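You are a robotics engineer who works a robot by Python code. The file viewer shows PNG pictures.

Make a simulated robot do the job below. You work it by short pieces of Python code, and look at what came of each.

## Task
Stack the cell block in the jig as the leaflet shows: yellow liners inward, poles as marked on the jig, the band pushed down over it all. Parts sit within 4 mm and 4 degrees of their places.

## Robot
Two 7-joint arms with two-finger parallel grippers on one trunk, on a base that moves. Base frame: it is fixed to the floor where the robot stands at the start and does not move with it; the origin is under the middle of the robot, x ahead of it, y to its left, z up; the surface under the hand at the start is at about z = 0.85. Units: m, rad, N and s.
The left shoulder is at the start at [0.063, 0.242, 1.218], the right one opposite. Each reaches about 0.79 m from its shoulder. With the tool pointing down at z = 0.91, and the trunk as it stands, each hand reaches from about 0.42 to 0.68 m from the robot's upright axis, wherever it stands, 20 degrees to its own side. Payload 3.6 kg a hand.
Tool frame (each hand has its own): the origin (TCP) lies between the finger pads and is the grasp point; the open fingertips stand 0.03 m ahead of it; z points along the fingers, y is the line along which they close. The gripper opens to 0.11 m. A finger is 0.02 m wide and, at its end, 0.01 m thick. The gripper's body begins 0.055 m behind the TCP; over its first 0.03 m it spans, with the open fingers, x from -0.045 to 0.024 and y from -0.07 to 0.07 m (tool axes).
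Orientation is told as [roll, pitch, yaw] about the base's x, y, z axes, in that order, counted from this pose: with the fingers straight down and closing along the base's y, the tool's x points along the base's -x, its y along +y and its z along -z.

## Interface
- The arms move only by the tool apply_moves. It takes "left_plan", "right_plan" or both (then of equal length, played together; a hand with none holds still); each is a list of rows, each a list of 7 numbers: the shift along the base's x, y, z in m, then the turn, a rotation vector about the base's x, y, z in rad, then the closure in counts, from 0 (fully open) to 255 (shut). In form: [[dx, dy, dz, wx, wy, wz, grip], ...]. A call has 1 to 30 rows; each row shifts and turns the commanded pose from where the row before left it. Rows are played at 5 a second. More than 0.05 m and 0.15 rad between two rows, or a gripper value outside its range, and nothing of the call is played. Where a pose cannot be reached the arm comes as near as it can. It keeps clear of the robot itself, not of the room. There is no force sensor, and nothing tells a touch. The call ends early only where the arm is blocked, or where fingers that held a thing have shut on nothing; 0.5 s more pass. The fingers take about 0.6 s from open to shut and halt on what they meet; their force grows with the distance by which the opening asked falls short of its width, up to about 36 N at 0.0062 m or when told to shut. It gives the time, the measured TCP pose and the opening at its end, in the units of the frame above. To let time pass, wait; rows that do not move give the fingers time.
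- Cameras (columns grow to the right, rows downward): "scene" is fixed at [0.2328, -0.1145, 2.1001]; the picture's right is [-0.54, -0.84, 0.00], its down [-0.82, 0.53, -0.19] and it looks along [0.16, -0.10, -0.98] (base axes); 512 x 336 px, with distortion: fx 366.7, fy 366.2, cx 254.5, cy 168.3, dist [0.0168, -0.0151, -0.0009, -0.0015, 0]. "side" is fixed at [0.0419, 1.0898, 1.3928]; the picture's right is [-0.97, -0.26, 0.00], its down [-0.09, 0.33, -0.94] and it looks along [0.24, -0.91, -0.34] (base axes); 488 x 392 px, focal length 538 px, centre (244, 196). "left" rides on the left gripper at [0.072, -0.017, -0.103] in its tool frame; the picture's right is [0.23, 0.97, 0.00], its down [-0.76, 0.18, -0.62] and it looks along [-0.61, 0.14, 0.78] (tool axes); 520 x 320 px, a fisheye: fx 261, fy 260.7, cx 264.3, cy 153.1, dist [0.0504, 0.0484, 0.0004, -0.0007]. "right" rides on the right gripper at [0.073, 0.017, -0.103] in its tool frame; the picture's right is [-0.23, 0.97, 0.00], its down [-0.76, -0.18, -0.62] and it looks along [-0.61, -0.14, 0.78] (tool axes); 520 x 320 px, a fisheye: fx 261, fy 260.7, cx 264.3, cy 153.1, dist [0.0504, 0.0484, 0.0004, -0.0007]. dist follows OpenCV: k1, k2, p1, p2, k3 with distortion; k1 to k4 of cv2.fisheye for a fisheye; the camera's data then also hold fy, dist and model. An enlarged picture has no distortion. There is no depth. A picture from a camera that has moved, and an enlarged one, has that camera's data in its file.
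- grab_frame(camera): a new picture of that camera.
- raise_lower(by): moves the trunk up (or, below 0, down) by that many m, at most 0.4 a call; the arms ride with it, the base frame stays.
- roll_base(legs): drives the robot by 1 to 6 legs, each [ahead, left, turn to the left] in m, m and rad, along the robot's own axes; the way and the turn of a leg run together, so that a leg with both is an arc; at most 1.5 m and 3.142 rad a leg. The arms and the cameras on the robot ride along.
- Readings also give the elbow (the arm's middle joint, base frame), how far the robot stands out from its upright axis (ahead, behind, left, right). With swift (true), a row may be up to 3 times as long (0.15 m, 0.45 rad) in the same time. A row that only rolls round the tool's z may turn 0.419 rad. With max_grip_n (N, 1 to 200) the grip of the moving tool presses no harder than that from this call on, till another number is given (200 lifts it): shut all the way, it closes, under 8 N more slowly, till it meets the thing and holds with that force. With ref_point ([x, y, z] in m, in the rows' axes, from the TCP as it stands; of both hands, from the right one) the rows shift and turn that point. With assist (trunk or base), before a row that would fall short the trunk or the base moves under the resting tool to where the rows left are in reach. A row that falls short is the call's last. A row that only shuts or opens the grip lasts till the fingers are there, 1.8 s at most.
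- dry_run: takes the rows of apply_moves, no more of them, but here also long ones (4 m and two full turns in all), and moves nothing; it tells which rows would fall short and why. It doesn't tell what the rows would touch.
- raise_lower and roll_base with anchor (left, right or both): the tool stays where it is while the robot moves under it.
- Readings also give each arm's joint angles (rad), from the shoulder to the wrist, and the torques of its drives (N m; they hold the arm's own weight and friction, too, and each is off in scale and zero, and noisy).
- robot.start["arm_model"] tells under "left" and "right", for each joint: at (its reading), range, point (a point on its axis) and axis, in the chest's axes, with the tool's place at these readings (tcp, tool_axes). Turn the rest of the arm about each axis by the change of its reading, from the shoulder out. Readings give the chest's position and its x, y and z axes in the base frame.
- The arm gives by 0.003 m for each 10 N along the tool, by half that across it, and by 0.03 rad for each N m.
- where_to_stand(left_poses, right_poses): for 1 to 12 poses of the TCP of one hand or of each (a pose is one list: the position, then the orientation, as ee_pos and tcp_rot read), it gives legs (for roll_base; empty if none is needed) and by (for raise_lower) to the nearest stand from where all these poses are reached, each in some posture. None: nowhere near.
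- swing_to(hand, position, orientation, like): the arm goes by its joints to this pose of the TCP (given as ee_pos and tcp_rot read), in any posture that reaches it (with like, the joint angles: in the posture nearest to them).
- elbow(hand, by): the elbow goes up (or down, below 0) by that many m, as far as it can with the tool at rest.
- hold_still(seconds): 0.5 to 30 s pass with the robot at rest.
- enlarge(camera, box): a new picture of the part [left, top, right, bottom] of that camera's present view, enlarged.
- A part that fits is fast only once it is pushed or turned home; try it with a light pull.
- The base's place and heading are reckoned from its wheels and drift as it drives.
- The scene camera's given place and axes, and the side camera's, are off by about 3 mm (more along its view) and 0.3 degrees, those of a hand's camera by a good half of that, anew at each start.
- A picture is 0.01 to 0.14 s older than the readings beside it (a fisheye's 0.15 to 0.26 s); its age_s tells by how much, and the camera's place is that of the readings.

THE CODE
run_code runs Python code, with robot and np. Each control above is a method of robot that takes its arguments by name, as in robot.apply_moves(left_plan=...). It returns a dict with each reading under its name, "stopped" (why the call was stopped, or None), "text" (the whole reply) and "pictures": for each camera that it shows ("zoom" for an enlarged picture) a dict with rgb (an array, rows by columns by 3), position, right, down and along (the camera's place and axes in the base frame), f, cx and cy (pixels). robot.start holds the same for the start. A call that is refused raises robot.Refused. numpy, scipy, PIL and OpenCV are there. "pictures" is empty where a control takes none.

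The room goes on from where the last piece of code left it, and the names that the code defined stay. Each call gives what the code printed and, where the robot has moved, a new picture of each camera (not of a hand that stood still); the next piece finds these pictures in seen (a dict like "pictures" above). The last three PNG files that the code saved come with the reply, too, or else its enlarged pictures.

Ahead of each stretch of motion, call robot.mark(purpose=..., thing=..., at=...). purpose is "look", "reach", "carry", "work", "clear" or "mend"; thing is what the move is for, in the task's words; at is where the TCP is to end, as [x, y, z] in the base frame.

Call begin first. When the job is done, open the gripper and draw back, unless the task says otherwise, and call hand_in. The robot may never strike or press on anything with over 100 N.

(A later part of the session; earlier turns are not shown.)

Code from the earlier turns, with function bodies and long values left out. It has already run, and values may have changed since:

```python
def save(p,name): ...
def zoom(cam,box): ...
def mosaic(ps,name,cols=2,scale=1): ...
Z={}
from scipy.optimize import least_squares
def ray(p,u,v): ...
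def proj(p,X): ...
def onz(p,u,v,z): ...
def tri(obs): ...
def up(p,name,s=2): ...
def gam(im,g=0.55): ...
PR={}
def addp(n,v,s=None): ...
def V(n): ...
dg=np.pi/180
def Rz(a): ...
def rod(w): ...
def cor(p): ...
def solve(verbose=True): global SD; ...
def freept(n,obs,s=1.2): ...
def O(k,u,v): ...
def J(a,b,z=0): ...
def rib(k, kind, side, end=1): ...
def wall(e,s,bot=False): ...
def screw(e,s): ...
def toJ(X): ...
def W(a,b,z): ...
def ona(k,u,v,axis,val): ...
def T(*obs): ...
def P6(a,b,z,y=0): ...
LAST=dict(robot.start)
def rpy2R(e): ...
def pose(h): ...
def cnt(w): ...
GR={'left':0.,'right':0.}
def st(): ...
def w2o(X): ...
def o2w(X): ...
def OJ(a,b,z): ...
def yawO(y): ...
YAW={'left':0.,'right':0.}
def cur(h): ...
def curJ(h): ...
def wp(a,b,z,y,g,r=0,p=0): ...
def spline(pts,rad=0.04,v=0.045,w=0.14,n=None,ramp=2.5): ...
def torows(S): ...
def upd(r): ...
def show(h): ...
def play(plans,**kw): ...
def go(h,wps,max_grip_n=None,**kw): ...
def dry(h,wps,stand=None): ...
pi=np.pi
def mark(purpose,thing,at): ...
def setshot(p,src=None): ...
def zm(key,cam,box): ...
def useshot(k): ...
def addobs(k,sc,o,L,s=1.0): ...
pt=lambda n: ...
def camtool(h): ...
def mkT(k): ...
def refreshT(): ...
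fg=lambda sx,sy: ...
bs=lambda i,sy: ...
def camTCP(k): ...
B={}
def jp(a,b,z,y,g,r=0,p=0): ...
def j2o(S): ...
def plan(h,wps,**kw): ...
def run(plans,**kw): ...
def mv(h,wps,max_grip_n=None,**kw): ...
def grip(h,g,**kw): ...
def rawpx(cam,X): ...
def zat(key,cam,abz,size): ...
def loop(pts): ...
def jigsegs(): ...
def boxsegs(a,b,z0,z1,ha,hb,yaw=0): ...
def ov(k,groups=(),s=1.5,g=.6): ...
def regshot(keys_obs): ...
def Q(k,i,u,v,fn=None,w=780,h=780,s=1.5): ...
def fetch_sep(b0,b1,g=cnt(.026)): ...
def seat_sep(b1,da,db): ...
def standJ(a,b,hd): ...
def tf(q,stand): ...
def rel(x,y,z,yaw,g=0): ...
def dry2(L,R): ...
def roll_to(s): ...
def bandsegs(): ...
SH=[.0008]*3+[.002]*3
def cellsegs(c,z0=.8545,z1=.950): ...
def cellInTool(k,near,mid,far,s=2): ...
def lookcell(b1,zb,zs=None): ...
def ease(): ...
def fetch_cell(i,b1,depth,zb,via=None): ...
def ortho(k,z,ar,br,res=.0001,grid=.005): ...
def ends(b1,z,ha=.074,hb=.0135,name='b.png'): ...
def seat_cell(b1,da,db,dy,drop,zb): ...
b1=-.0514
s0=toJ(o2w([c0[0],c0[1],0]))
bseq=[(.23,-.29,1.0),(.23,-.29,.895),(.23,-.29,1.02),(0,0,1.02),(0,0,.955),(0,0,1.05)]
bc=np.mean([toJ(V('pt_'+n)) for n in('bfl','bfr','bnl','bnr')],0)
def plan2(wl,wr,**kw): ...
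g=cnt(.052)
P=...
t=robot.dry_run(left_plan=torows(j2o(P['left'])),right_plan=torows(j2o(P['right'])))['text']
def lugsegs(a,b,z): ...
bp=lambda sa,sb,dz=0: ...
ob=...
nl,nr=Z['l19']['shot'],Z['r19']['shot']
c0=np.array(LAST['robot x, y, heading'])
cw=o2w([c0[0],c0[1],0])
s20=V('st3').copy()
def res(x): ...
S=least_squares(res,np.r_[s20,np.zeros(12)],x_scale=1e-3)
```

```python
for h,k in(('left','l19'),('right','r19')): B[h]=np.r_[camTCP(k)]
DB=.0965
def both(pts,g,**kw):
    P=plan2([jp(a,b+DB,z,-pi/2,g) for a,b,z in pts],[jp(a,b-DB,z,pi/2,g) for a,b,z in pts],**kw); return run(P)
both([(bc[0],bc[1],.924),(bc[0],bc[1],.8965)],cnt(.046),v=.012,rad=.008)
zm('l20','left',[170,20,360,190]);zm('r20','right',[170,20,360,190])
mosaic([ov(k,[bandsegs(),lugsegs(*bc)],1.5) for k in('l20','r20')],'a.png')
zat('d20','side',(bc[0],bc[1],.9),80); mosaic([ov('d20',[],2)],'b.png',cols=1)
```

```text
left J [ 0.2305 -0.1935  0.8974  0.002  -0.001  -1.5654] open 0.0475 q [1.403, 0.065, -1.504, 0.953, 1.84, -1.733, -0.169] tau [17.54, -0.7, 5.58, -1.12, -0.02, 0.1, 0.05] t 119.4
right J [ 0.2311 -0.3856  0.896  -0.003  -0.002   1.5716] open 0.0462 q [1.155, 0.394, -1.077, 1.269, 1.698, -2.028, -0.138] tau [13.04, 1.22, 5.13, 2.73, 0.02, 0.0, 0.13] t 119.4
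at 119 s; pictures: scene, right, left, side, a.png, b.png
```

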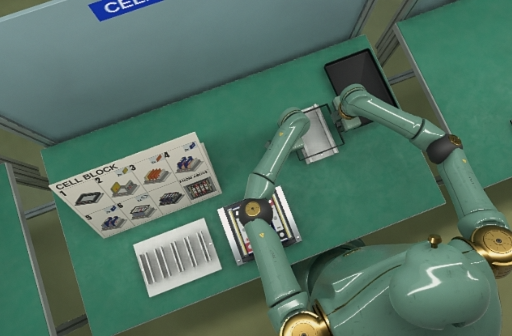

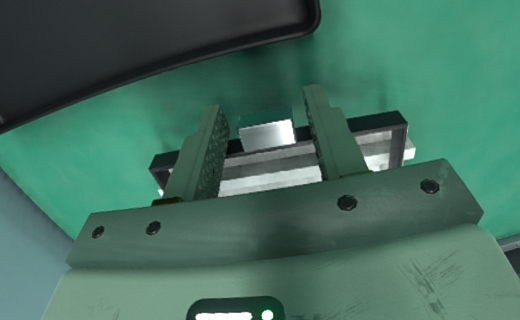

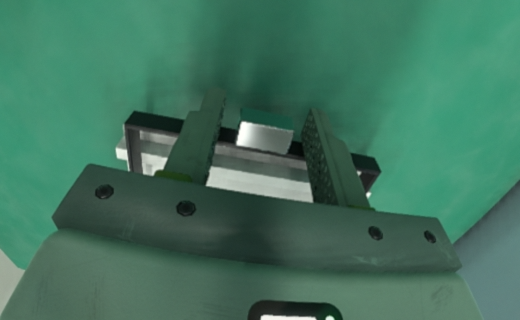

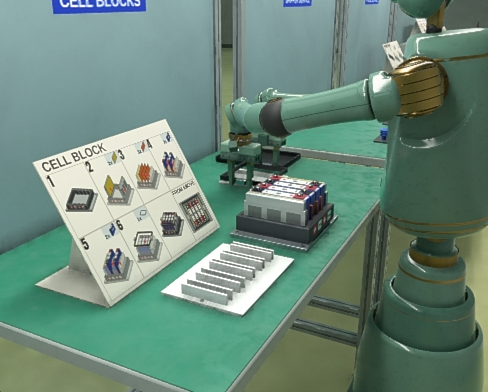

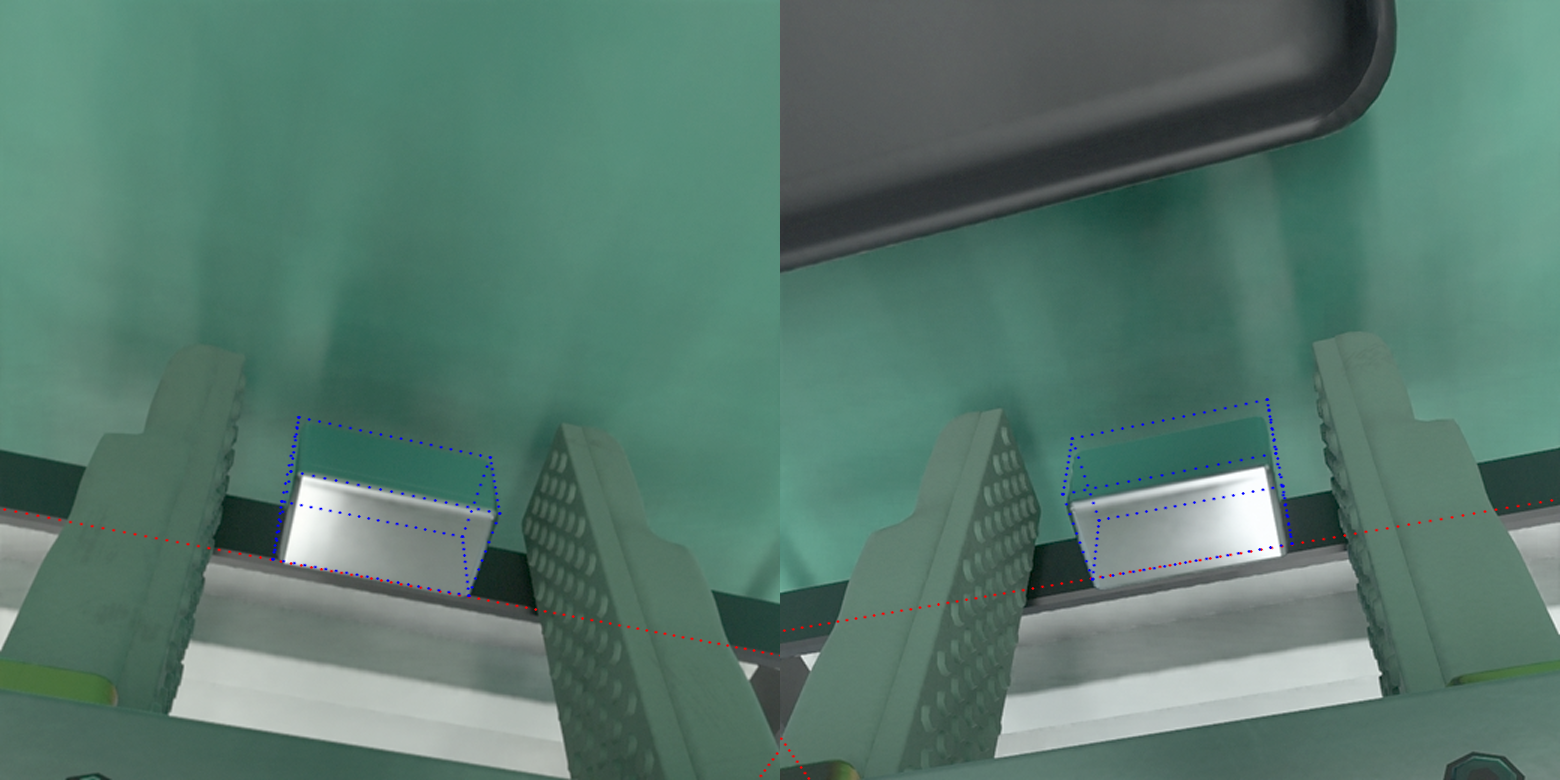

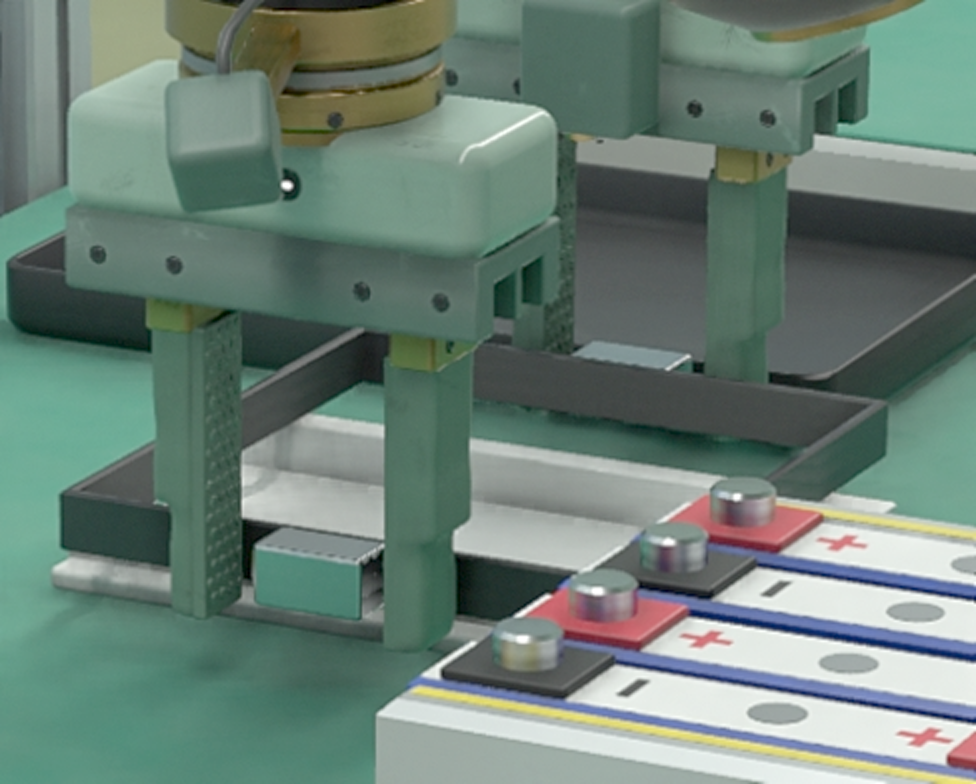

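```python
def grip2(g,**kw):
    upd(robot.apply_moves(left_plan=[[0]*6+[float(g)]],right_plan=[[0]*6+[float(g)]],**kw))
    for h in GR: GR[h]=g; show(h)
grip2(255); assert all(.026<LAST[h+'_opening']<.032 for h in GR)
mark('carry','band',OJ(0,-DB,.9895))
both([(bc[0],bc[1],1.017),(0,0,1.017),(0,0,.9905)],255,v=.03,rad=[.07,.015])
def ring(zb): return boxsegs(0,0,zb,zb+.015,.0774,.0834)
def lookband(zb):
    zat('d21','side',(0,0,.95),115); zat('s21','scene',(0,0,.96),100)
    mosaic([ov(k,[ring(zb)],2.2) for k in('d21','s21')],'a.png',cols=1)
    zm('l21a','left',[105,90,195,180]);zm('l21b','left',[315,120,405,210]);zm('r21a','right',[125,120,215,210]);zm('r21b','right',[335,90,425,180])
    mosaic([ov(k,[],1.3) for k in('l21a','l21b','r21a','r21b')],'b.png')
    im=ortho('s21',zb+.015,(-.1,.1),(-.1,.1),res=.0002)
    for s in(1,-1): im[::6,int(500+s*.0834/.0002)]=(255,255,0); im[int(500+s*.0774/.0002),::6]=(255,255,0)
    mosaic([im],'c.png',cols=1)
lookband(.964)
```

```text
left J [ 0.2299 -0.1934  0.8964  0.      0.     -1.5654] open 0.0296 q [1.403, 0.061, -1.503, 0.944, 1.841, -1.735, -0.173] tau [17.78, -0.23, 5.83, 0.09, 0.02, 0.48, 0.19] t 120.3
right J [ 0.2316 -0.3858  0.8963 -0.001  -0.003   1.5626] open 0.0295 q [1.155, 0.394, -1.077, 1.265, 1.7, -2.026, -0.131] tau [11.74, 0.1, 5.13, 2.95, 0.16, 0.08, -0.26] t 120.3
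left J [-0.0012  0.0967  0.9933  0.006  -0.002  -1.5684] open 0.0294 q [1.464, 1.372, -1.461, 2.318, 2.037, -1.833, -0.077] tau [7.54, 3.71, 6.51, -1.93, -0.03, 0.36, 0.08] t 124.6
right J [-0.0006 -0.0956  0.9908  0.004   0.001   1.5636] open 0.0295 q [1.447, -0.188, -1.471, 1.571, 2.061, -2.119, 0.927] tau [10.49, -3.98, 6.75, 1.45, 0.04, 0.08, -0.06] t 124.6
at 125 s; pictures: scene, right, left, side, a.png, b.png, c.png
```

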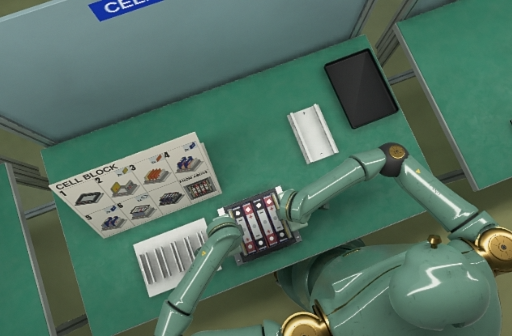

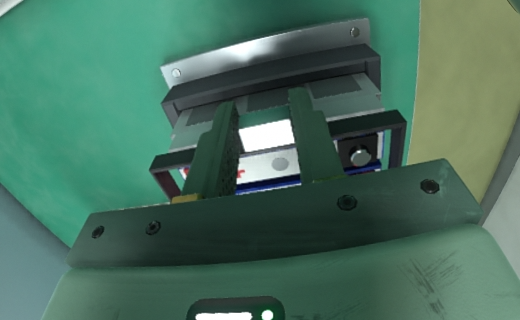

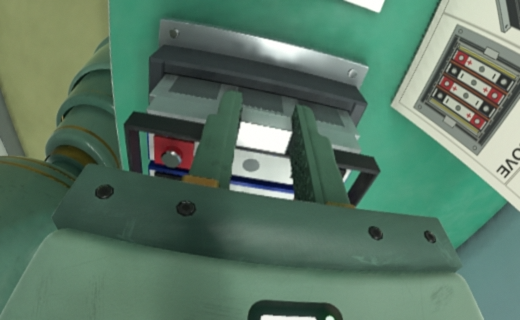

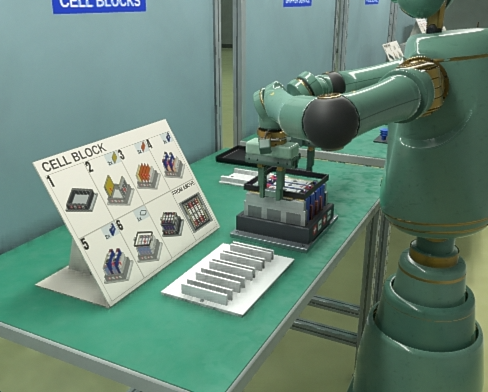

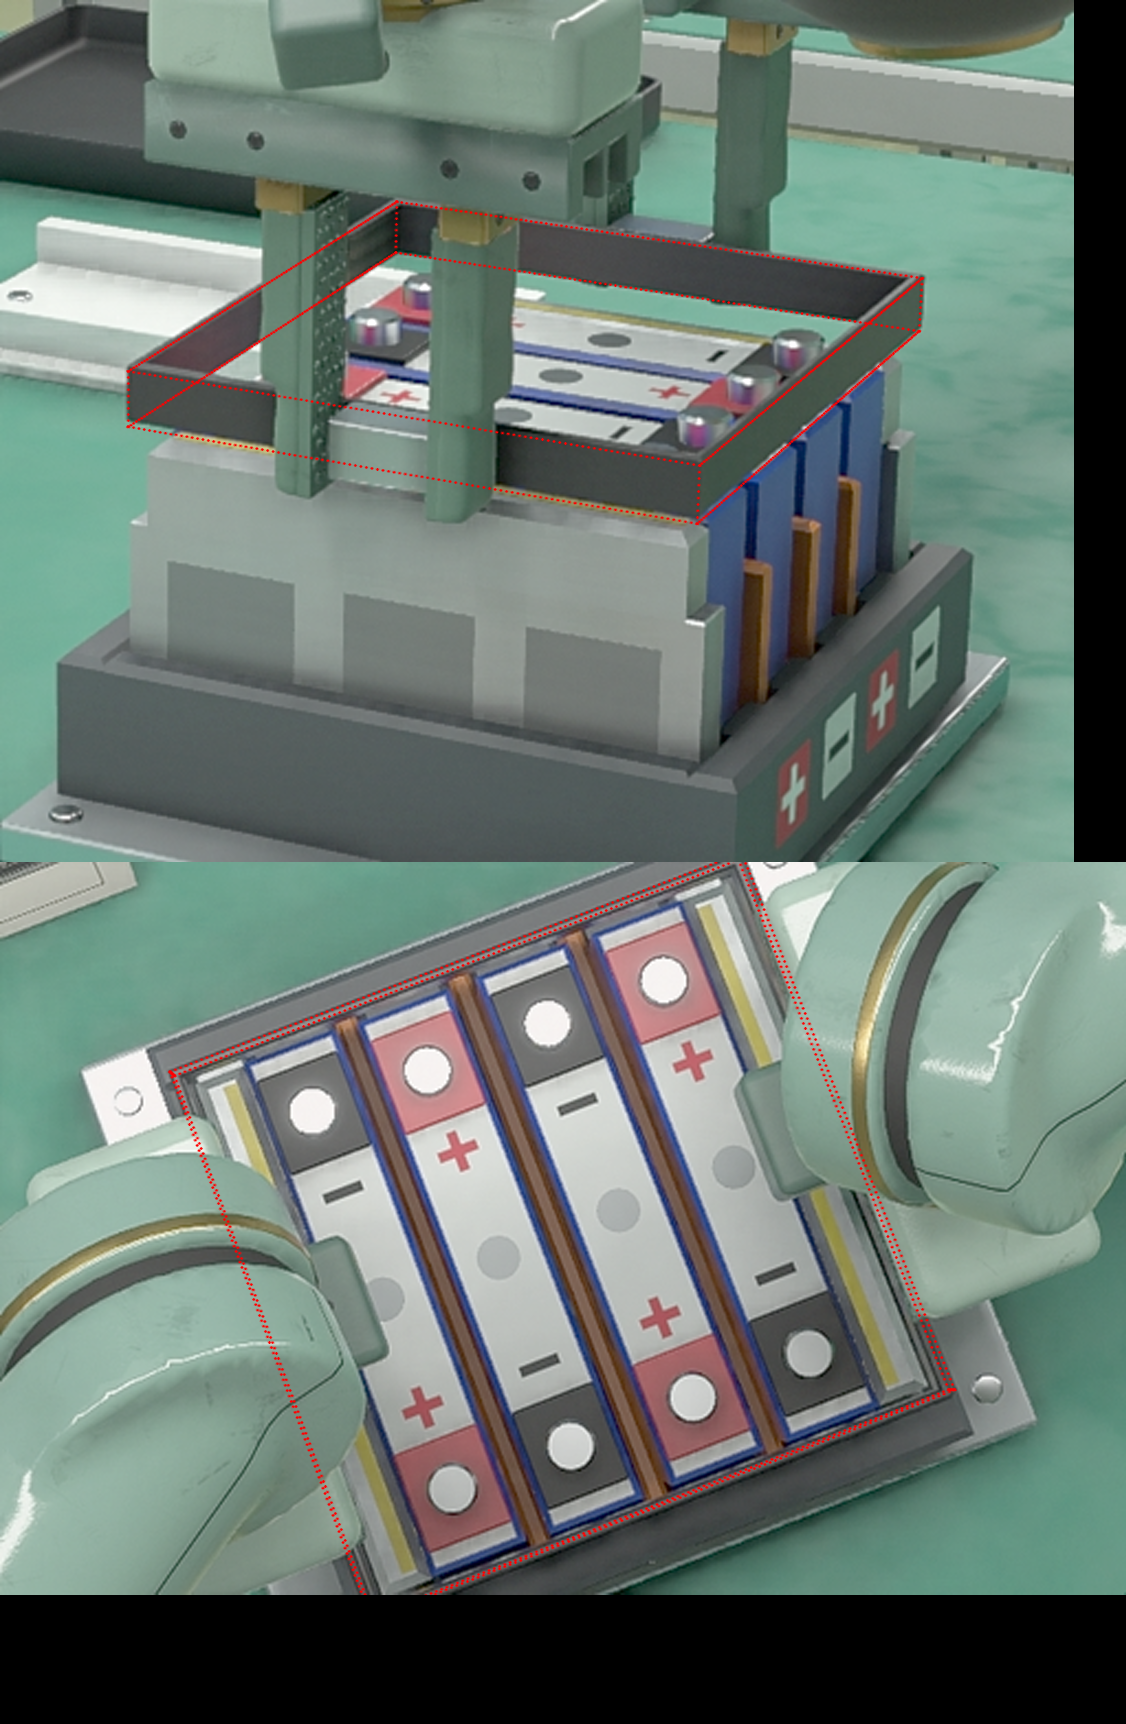

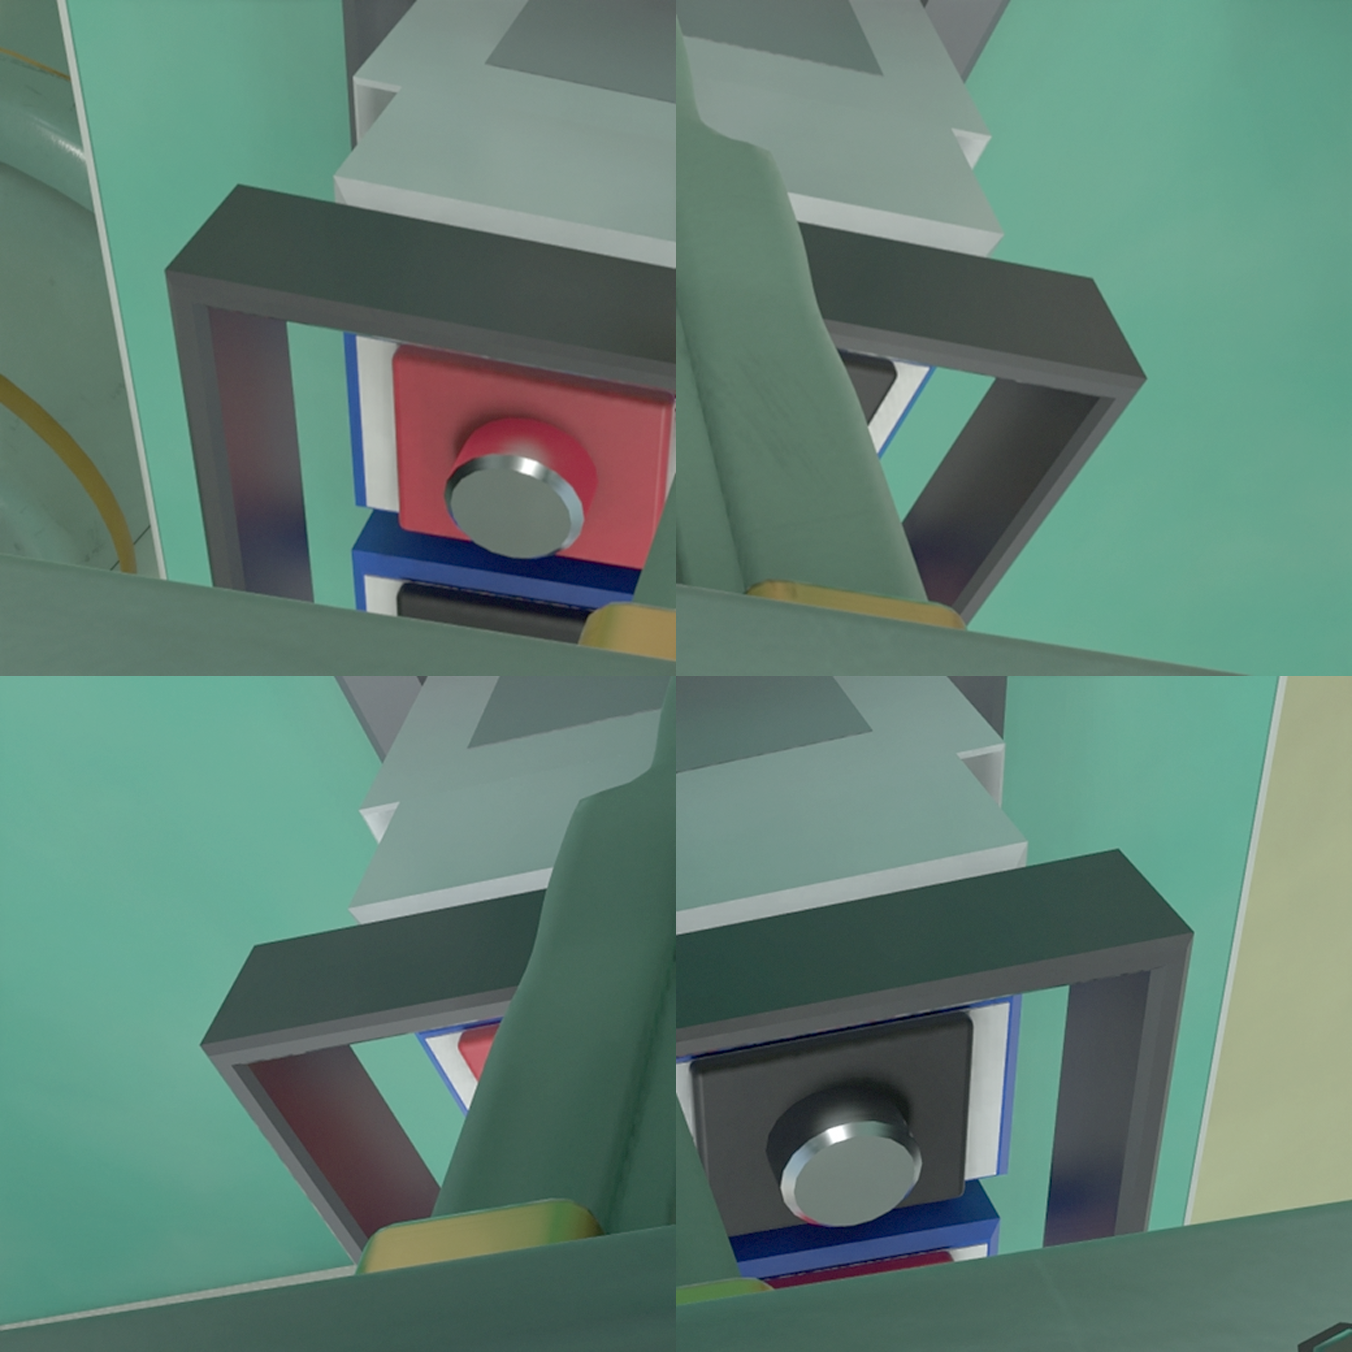

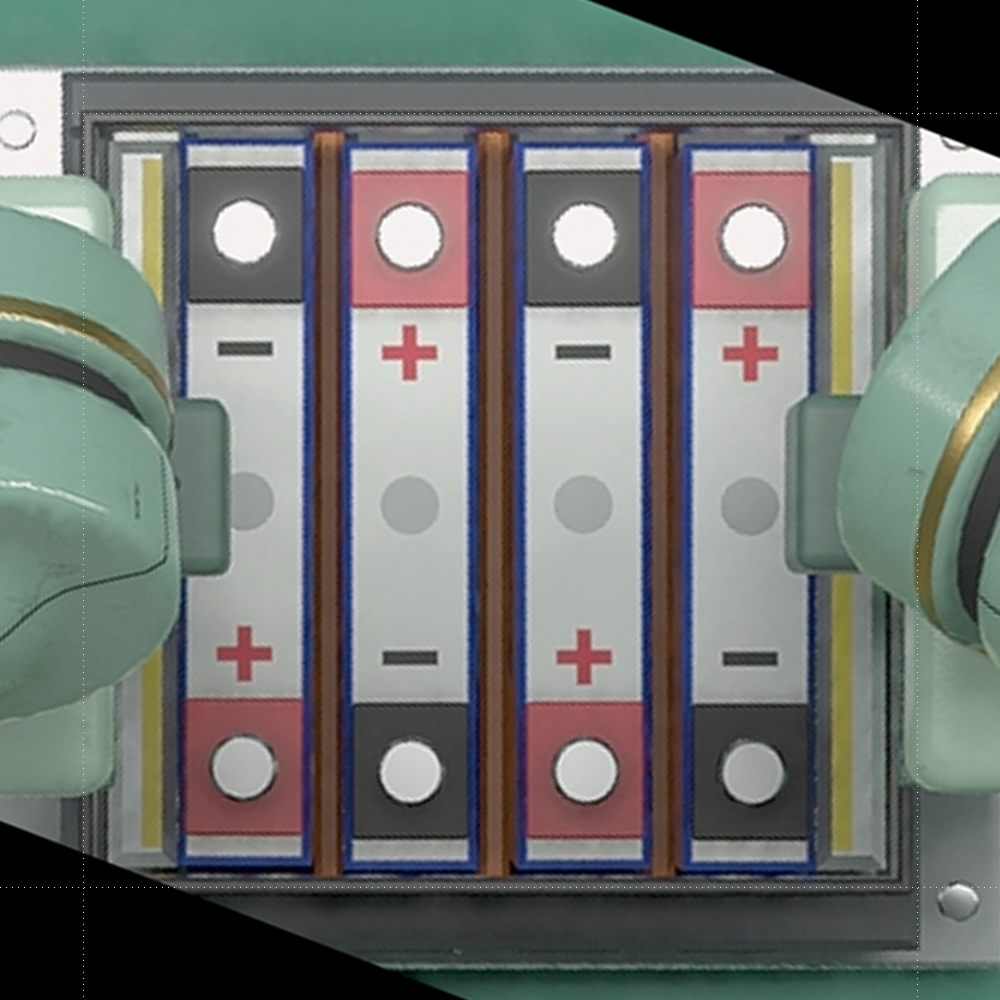

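```python
def pair(o1,o2,L):
    cs=[cor(Z[o[0]]) for o in(o1,o2)]
    def res(x): return np.concatenate([proj(c,W(x[0]+s*L/2,x[1]+s*L/2*x[3],x[2]))-o[1:3] for c,o,s in zip(cs,(o1,o2),(-1,1))])
    return least_squares(res,[0,0,.95,0],x_scale=1e-3).x
q=lambda k,i,u,v:Q(k,i,u,v,w=676,h=676,s=1.3)
for L in(.1548,.156):
    print('L band top',pair(q('l21a',0,165,270),q('l21b',1,1147,378),L),'bot',pair(q('l21a',0,238,184),q('l21b',1,1092,278),L))
    print('R band top',pair(q('r21b',3,1194,932),q('r21a',2,200,1045),L),'bot',pair(q('r21b',3,1118,848),q('r21a',2,255,945),L))
print('L plate',pair(q('l21a',0,333,176),q('l21b',1,1004,234),.148),'sh',pair(q('l21a',0,353,77),q('l21b',1,992,135),.158))
print('R plate',pair(q('r21b',3,1028,841),q('r21a',2,348,909),.148),'sh',pair(q('r21b',3,1005,742),q('r21a',2,359,809),.158))
```

```text
L band top [-0.0008  0.0851  0.9804 -0.0015] bot [-0.0008  0.0851  0.9661 -0.0019]
R band top [-0.0006 -0.0811  0.9802 -0.0021] bot [-0.0006 -0.081   0.9659 -0.0018]
L band top [-0.0006  0.0844  0.9795 -0.0015] bot [-0.0006  0.0844  0.9651 -0.0019]
R band top [-0.0005 -0.0804  0.9793 -0.0021] bot [-0.0005 -0.0804  0.9649 -0.0018]
L plate [-0.0006  0.0805  0.9545  0.0002] sh [-0.0005  0.0806  0.935   0.0011]
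R plate [-0.0008 -0.0762  0.9548  0.0023] sh [-0.0007 -0.0762  0.9352  0.0015]
at 125 s; pictures: none, as the robot has not moved
```

```python
mark('work','band',OJ(0,-DB,.959))
both([(0,0,.9745)],255,v=.005)
lookband(.948)
```

```text
left J [ 0.0004  0.0987  0.9751  0.005  -0.004  -1.5714] open 0.0294 q [1.419, 1.368, -1.475, 2.309, 1.969, -1.78, -0.103] tau [8.18, 3.29, 6.15, -1.49, -0.11, 0.14, 0.32] t 126.0
right J [-0.0008 -0.0964  0.9762  0.005   0.004   1.5636] open 0.0295 q [1.412, -0.187, -1.489, 1.564, 2.016, -2.101, 0.909] tau [10.43, -3.71, 6.87, 2.06, 0.08, 0.16, -0.03] t 126.0
at 126 s; pictures: scene, right, left, side, a.png, b.png, c.png
```

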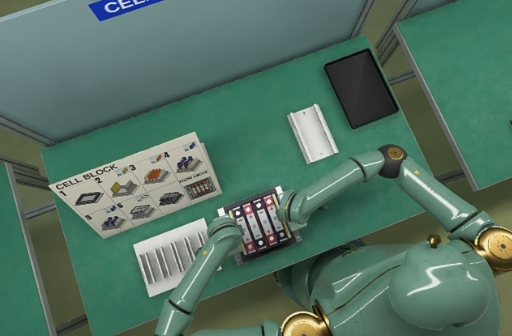

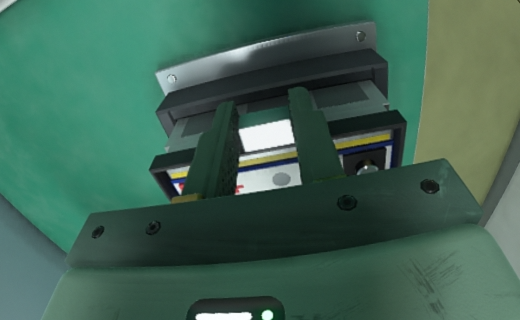

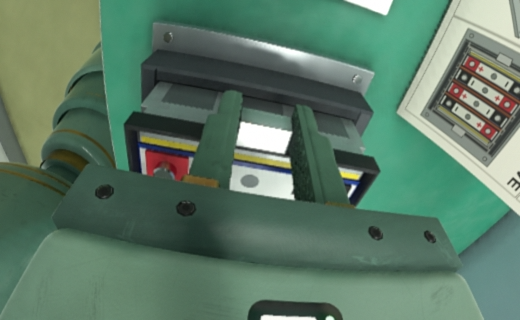

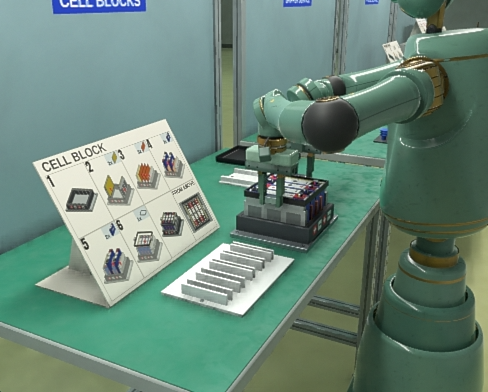

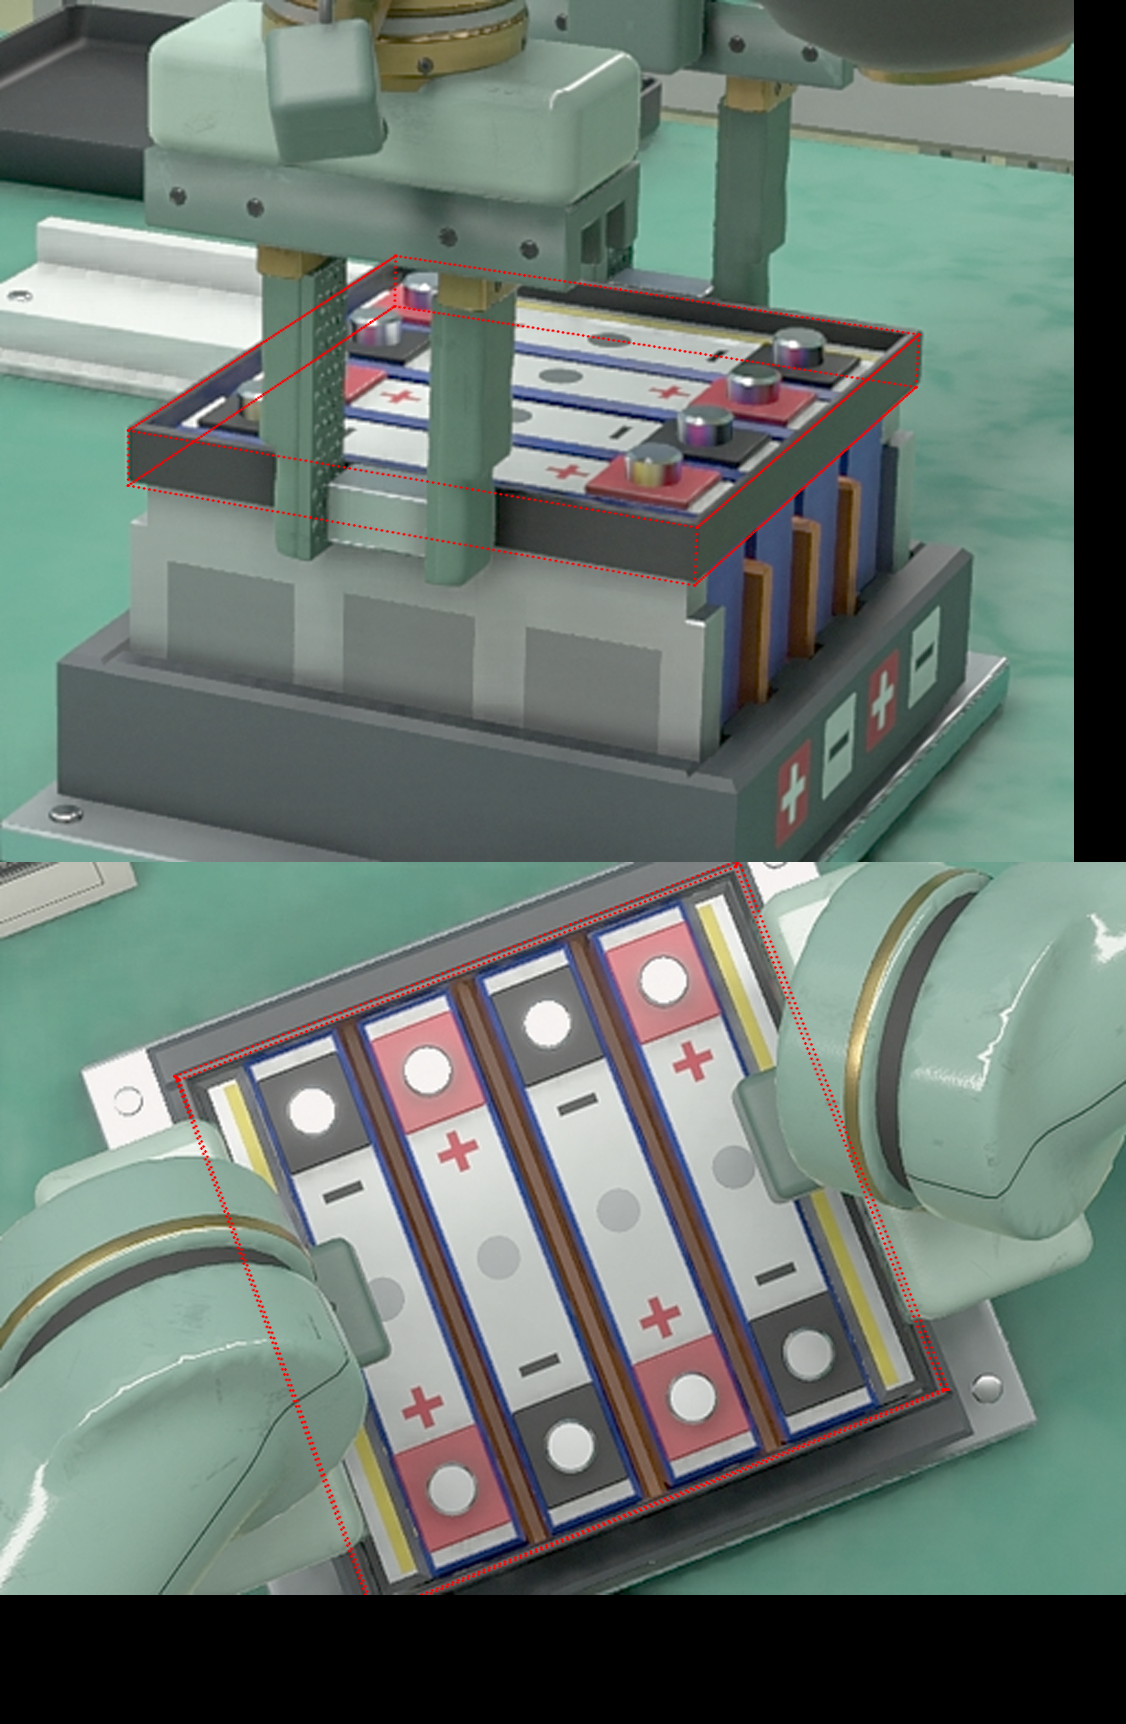

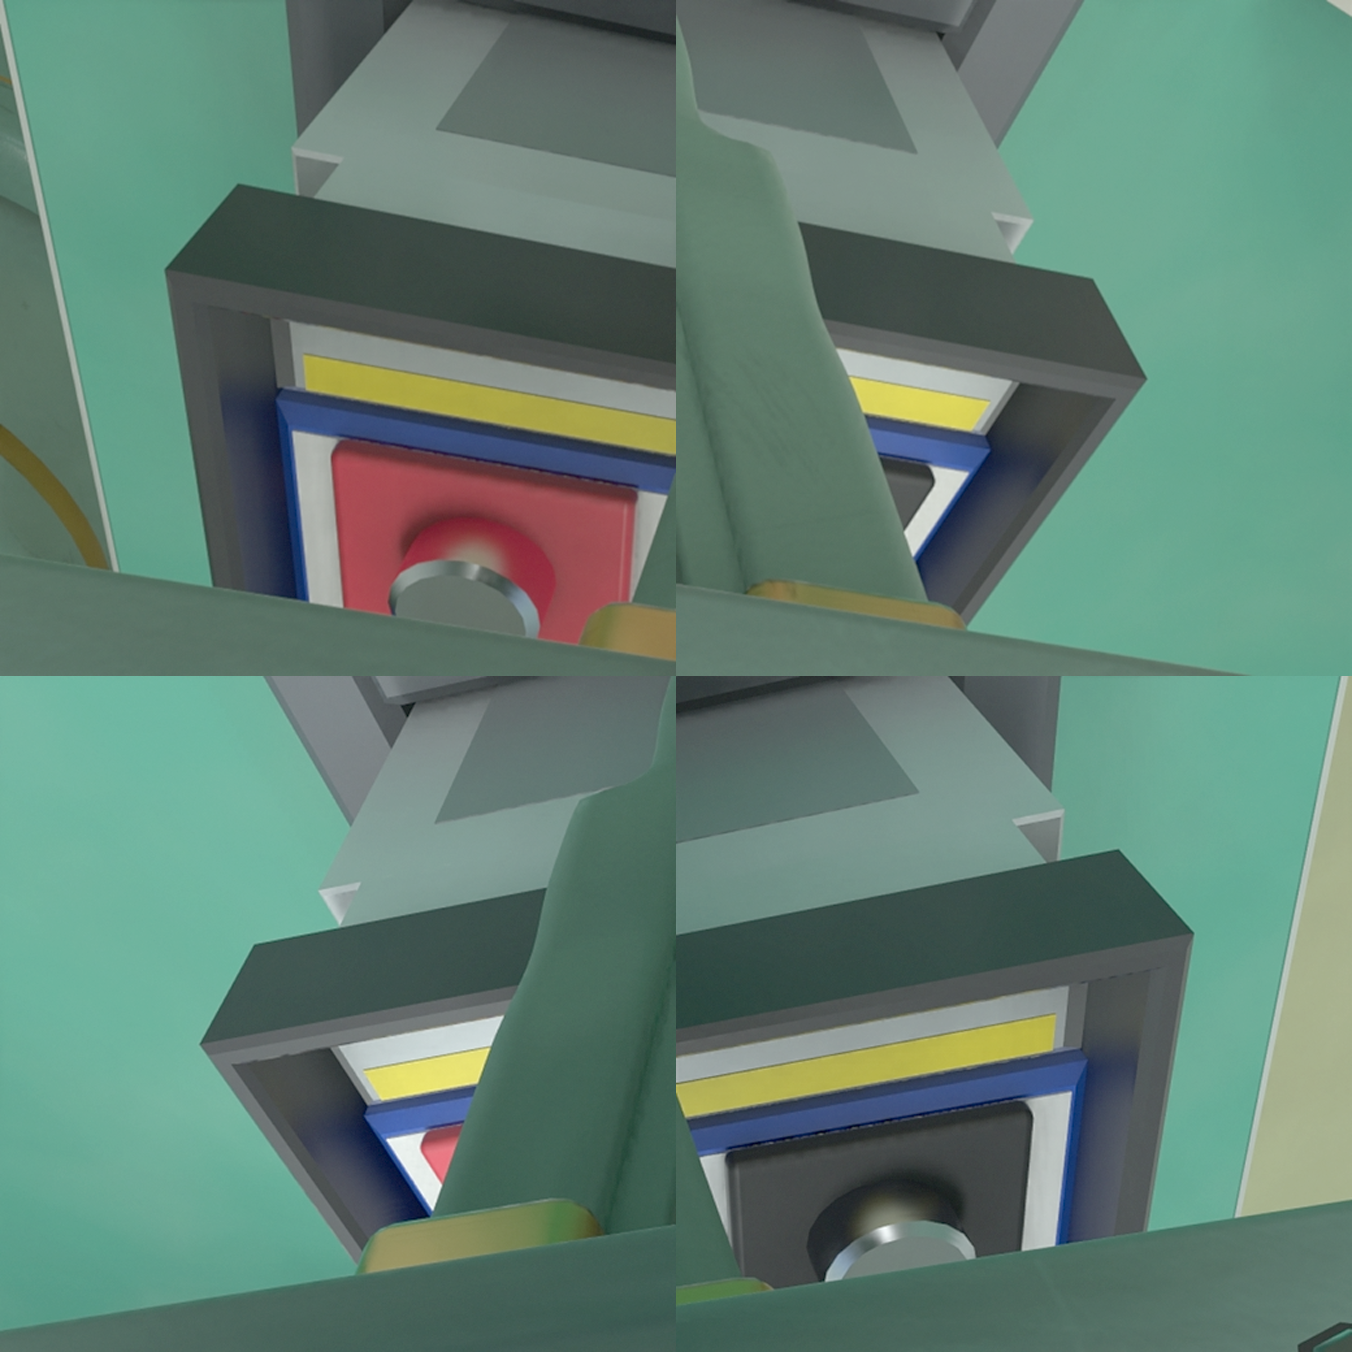

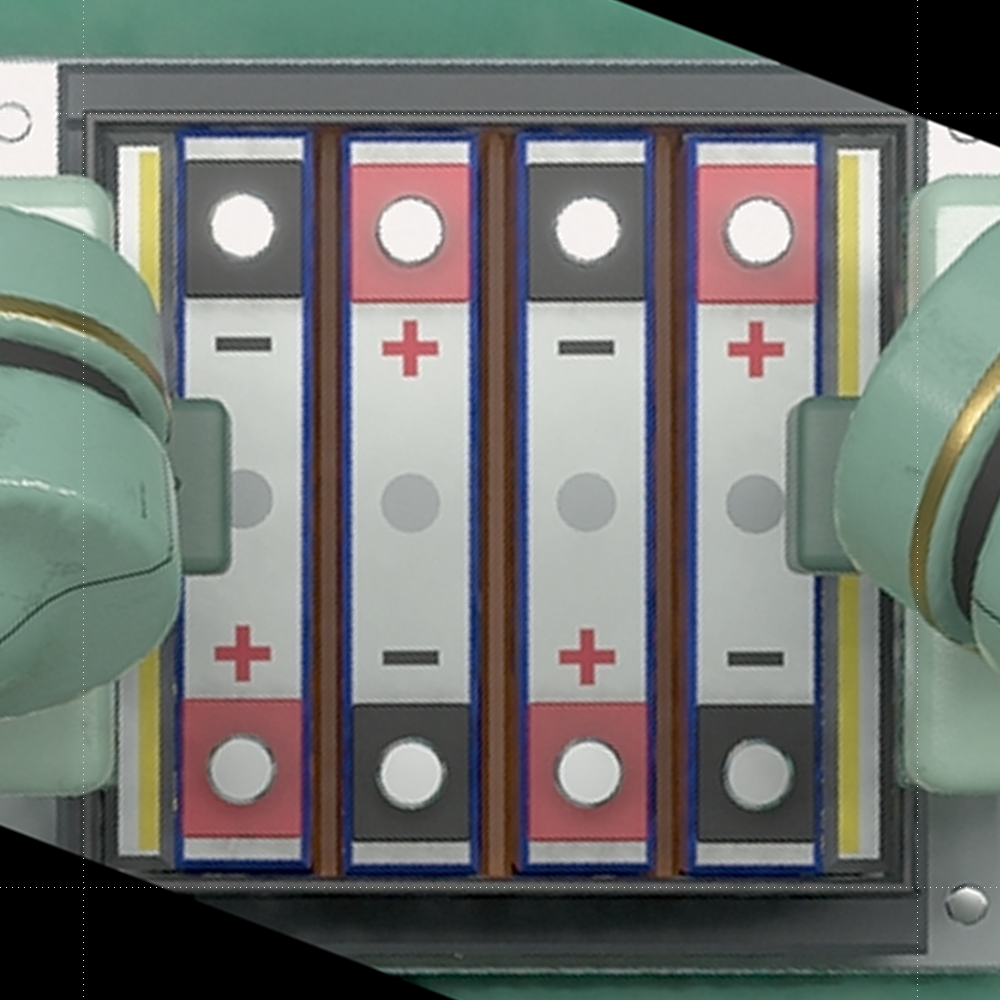

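```python
both([(0,0,.9595)],255,v=.004)
lookband(.937)
```

```text
left J [ 0.0007  0.0967  0.964   0.003  -0.003  -1.5684] open 0.0294 q [1.388, 1.358, -1.485, 2.297, 1.918, -1.747, -0.113] tau [5.09, 4.51, 4.0, -1.1, -0.09, 0.14, 0.1] t 127.4
right J [-0.0005 -0.0959  0.9628  0.001   0.      1.5636] open 0.0295 q [1.381, -0.183, -1.499, 1.555, 1.974, -2.086, 0.885] tau [8.2, -2.49, 4.59, 1.01, -0.12, 0.06, -0.12] t 127.4
at 127 s; pictures: scene, right, left, side, a.png, b.png, c.png
```

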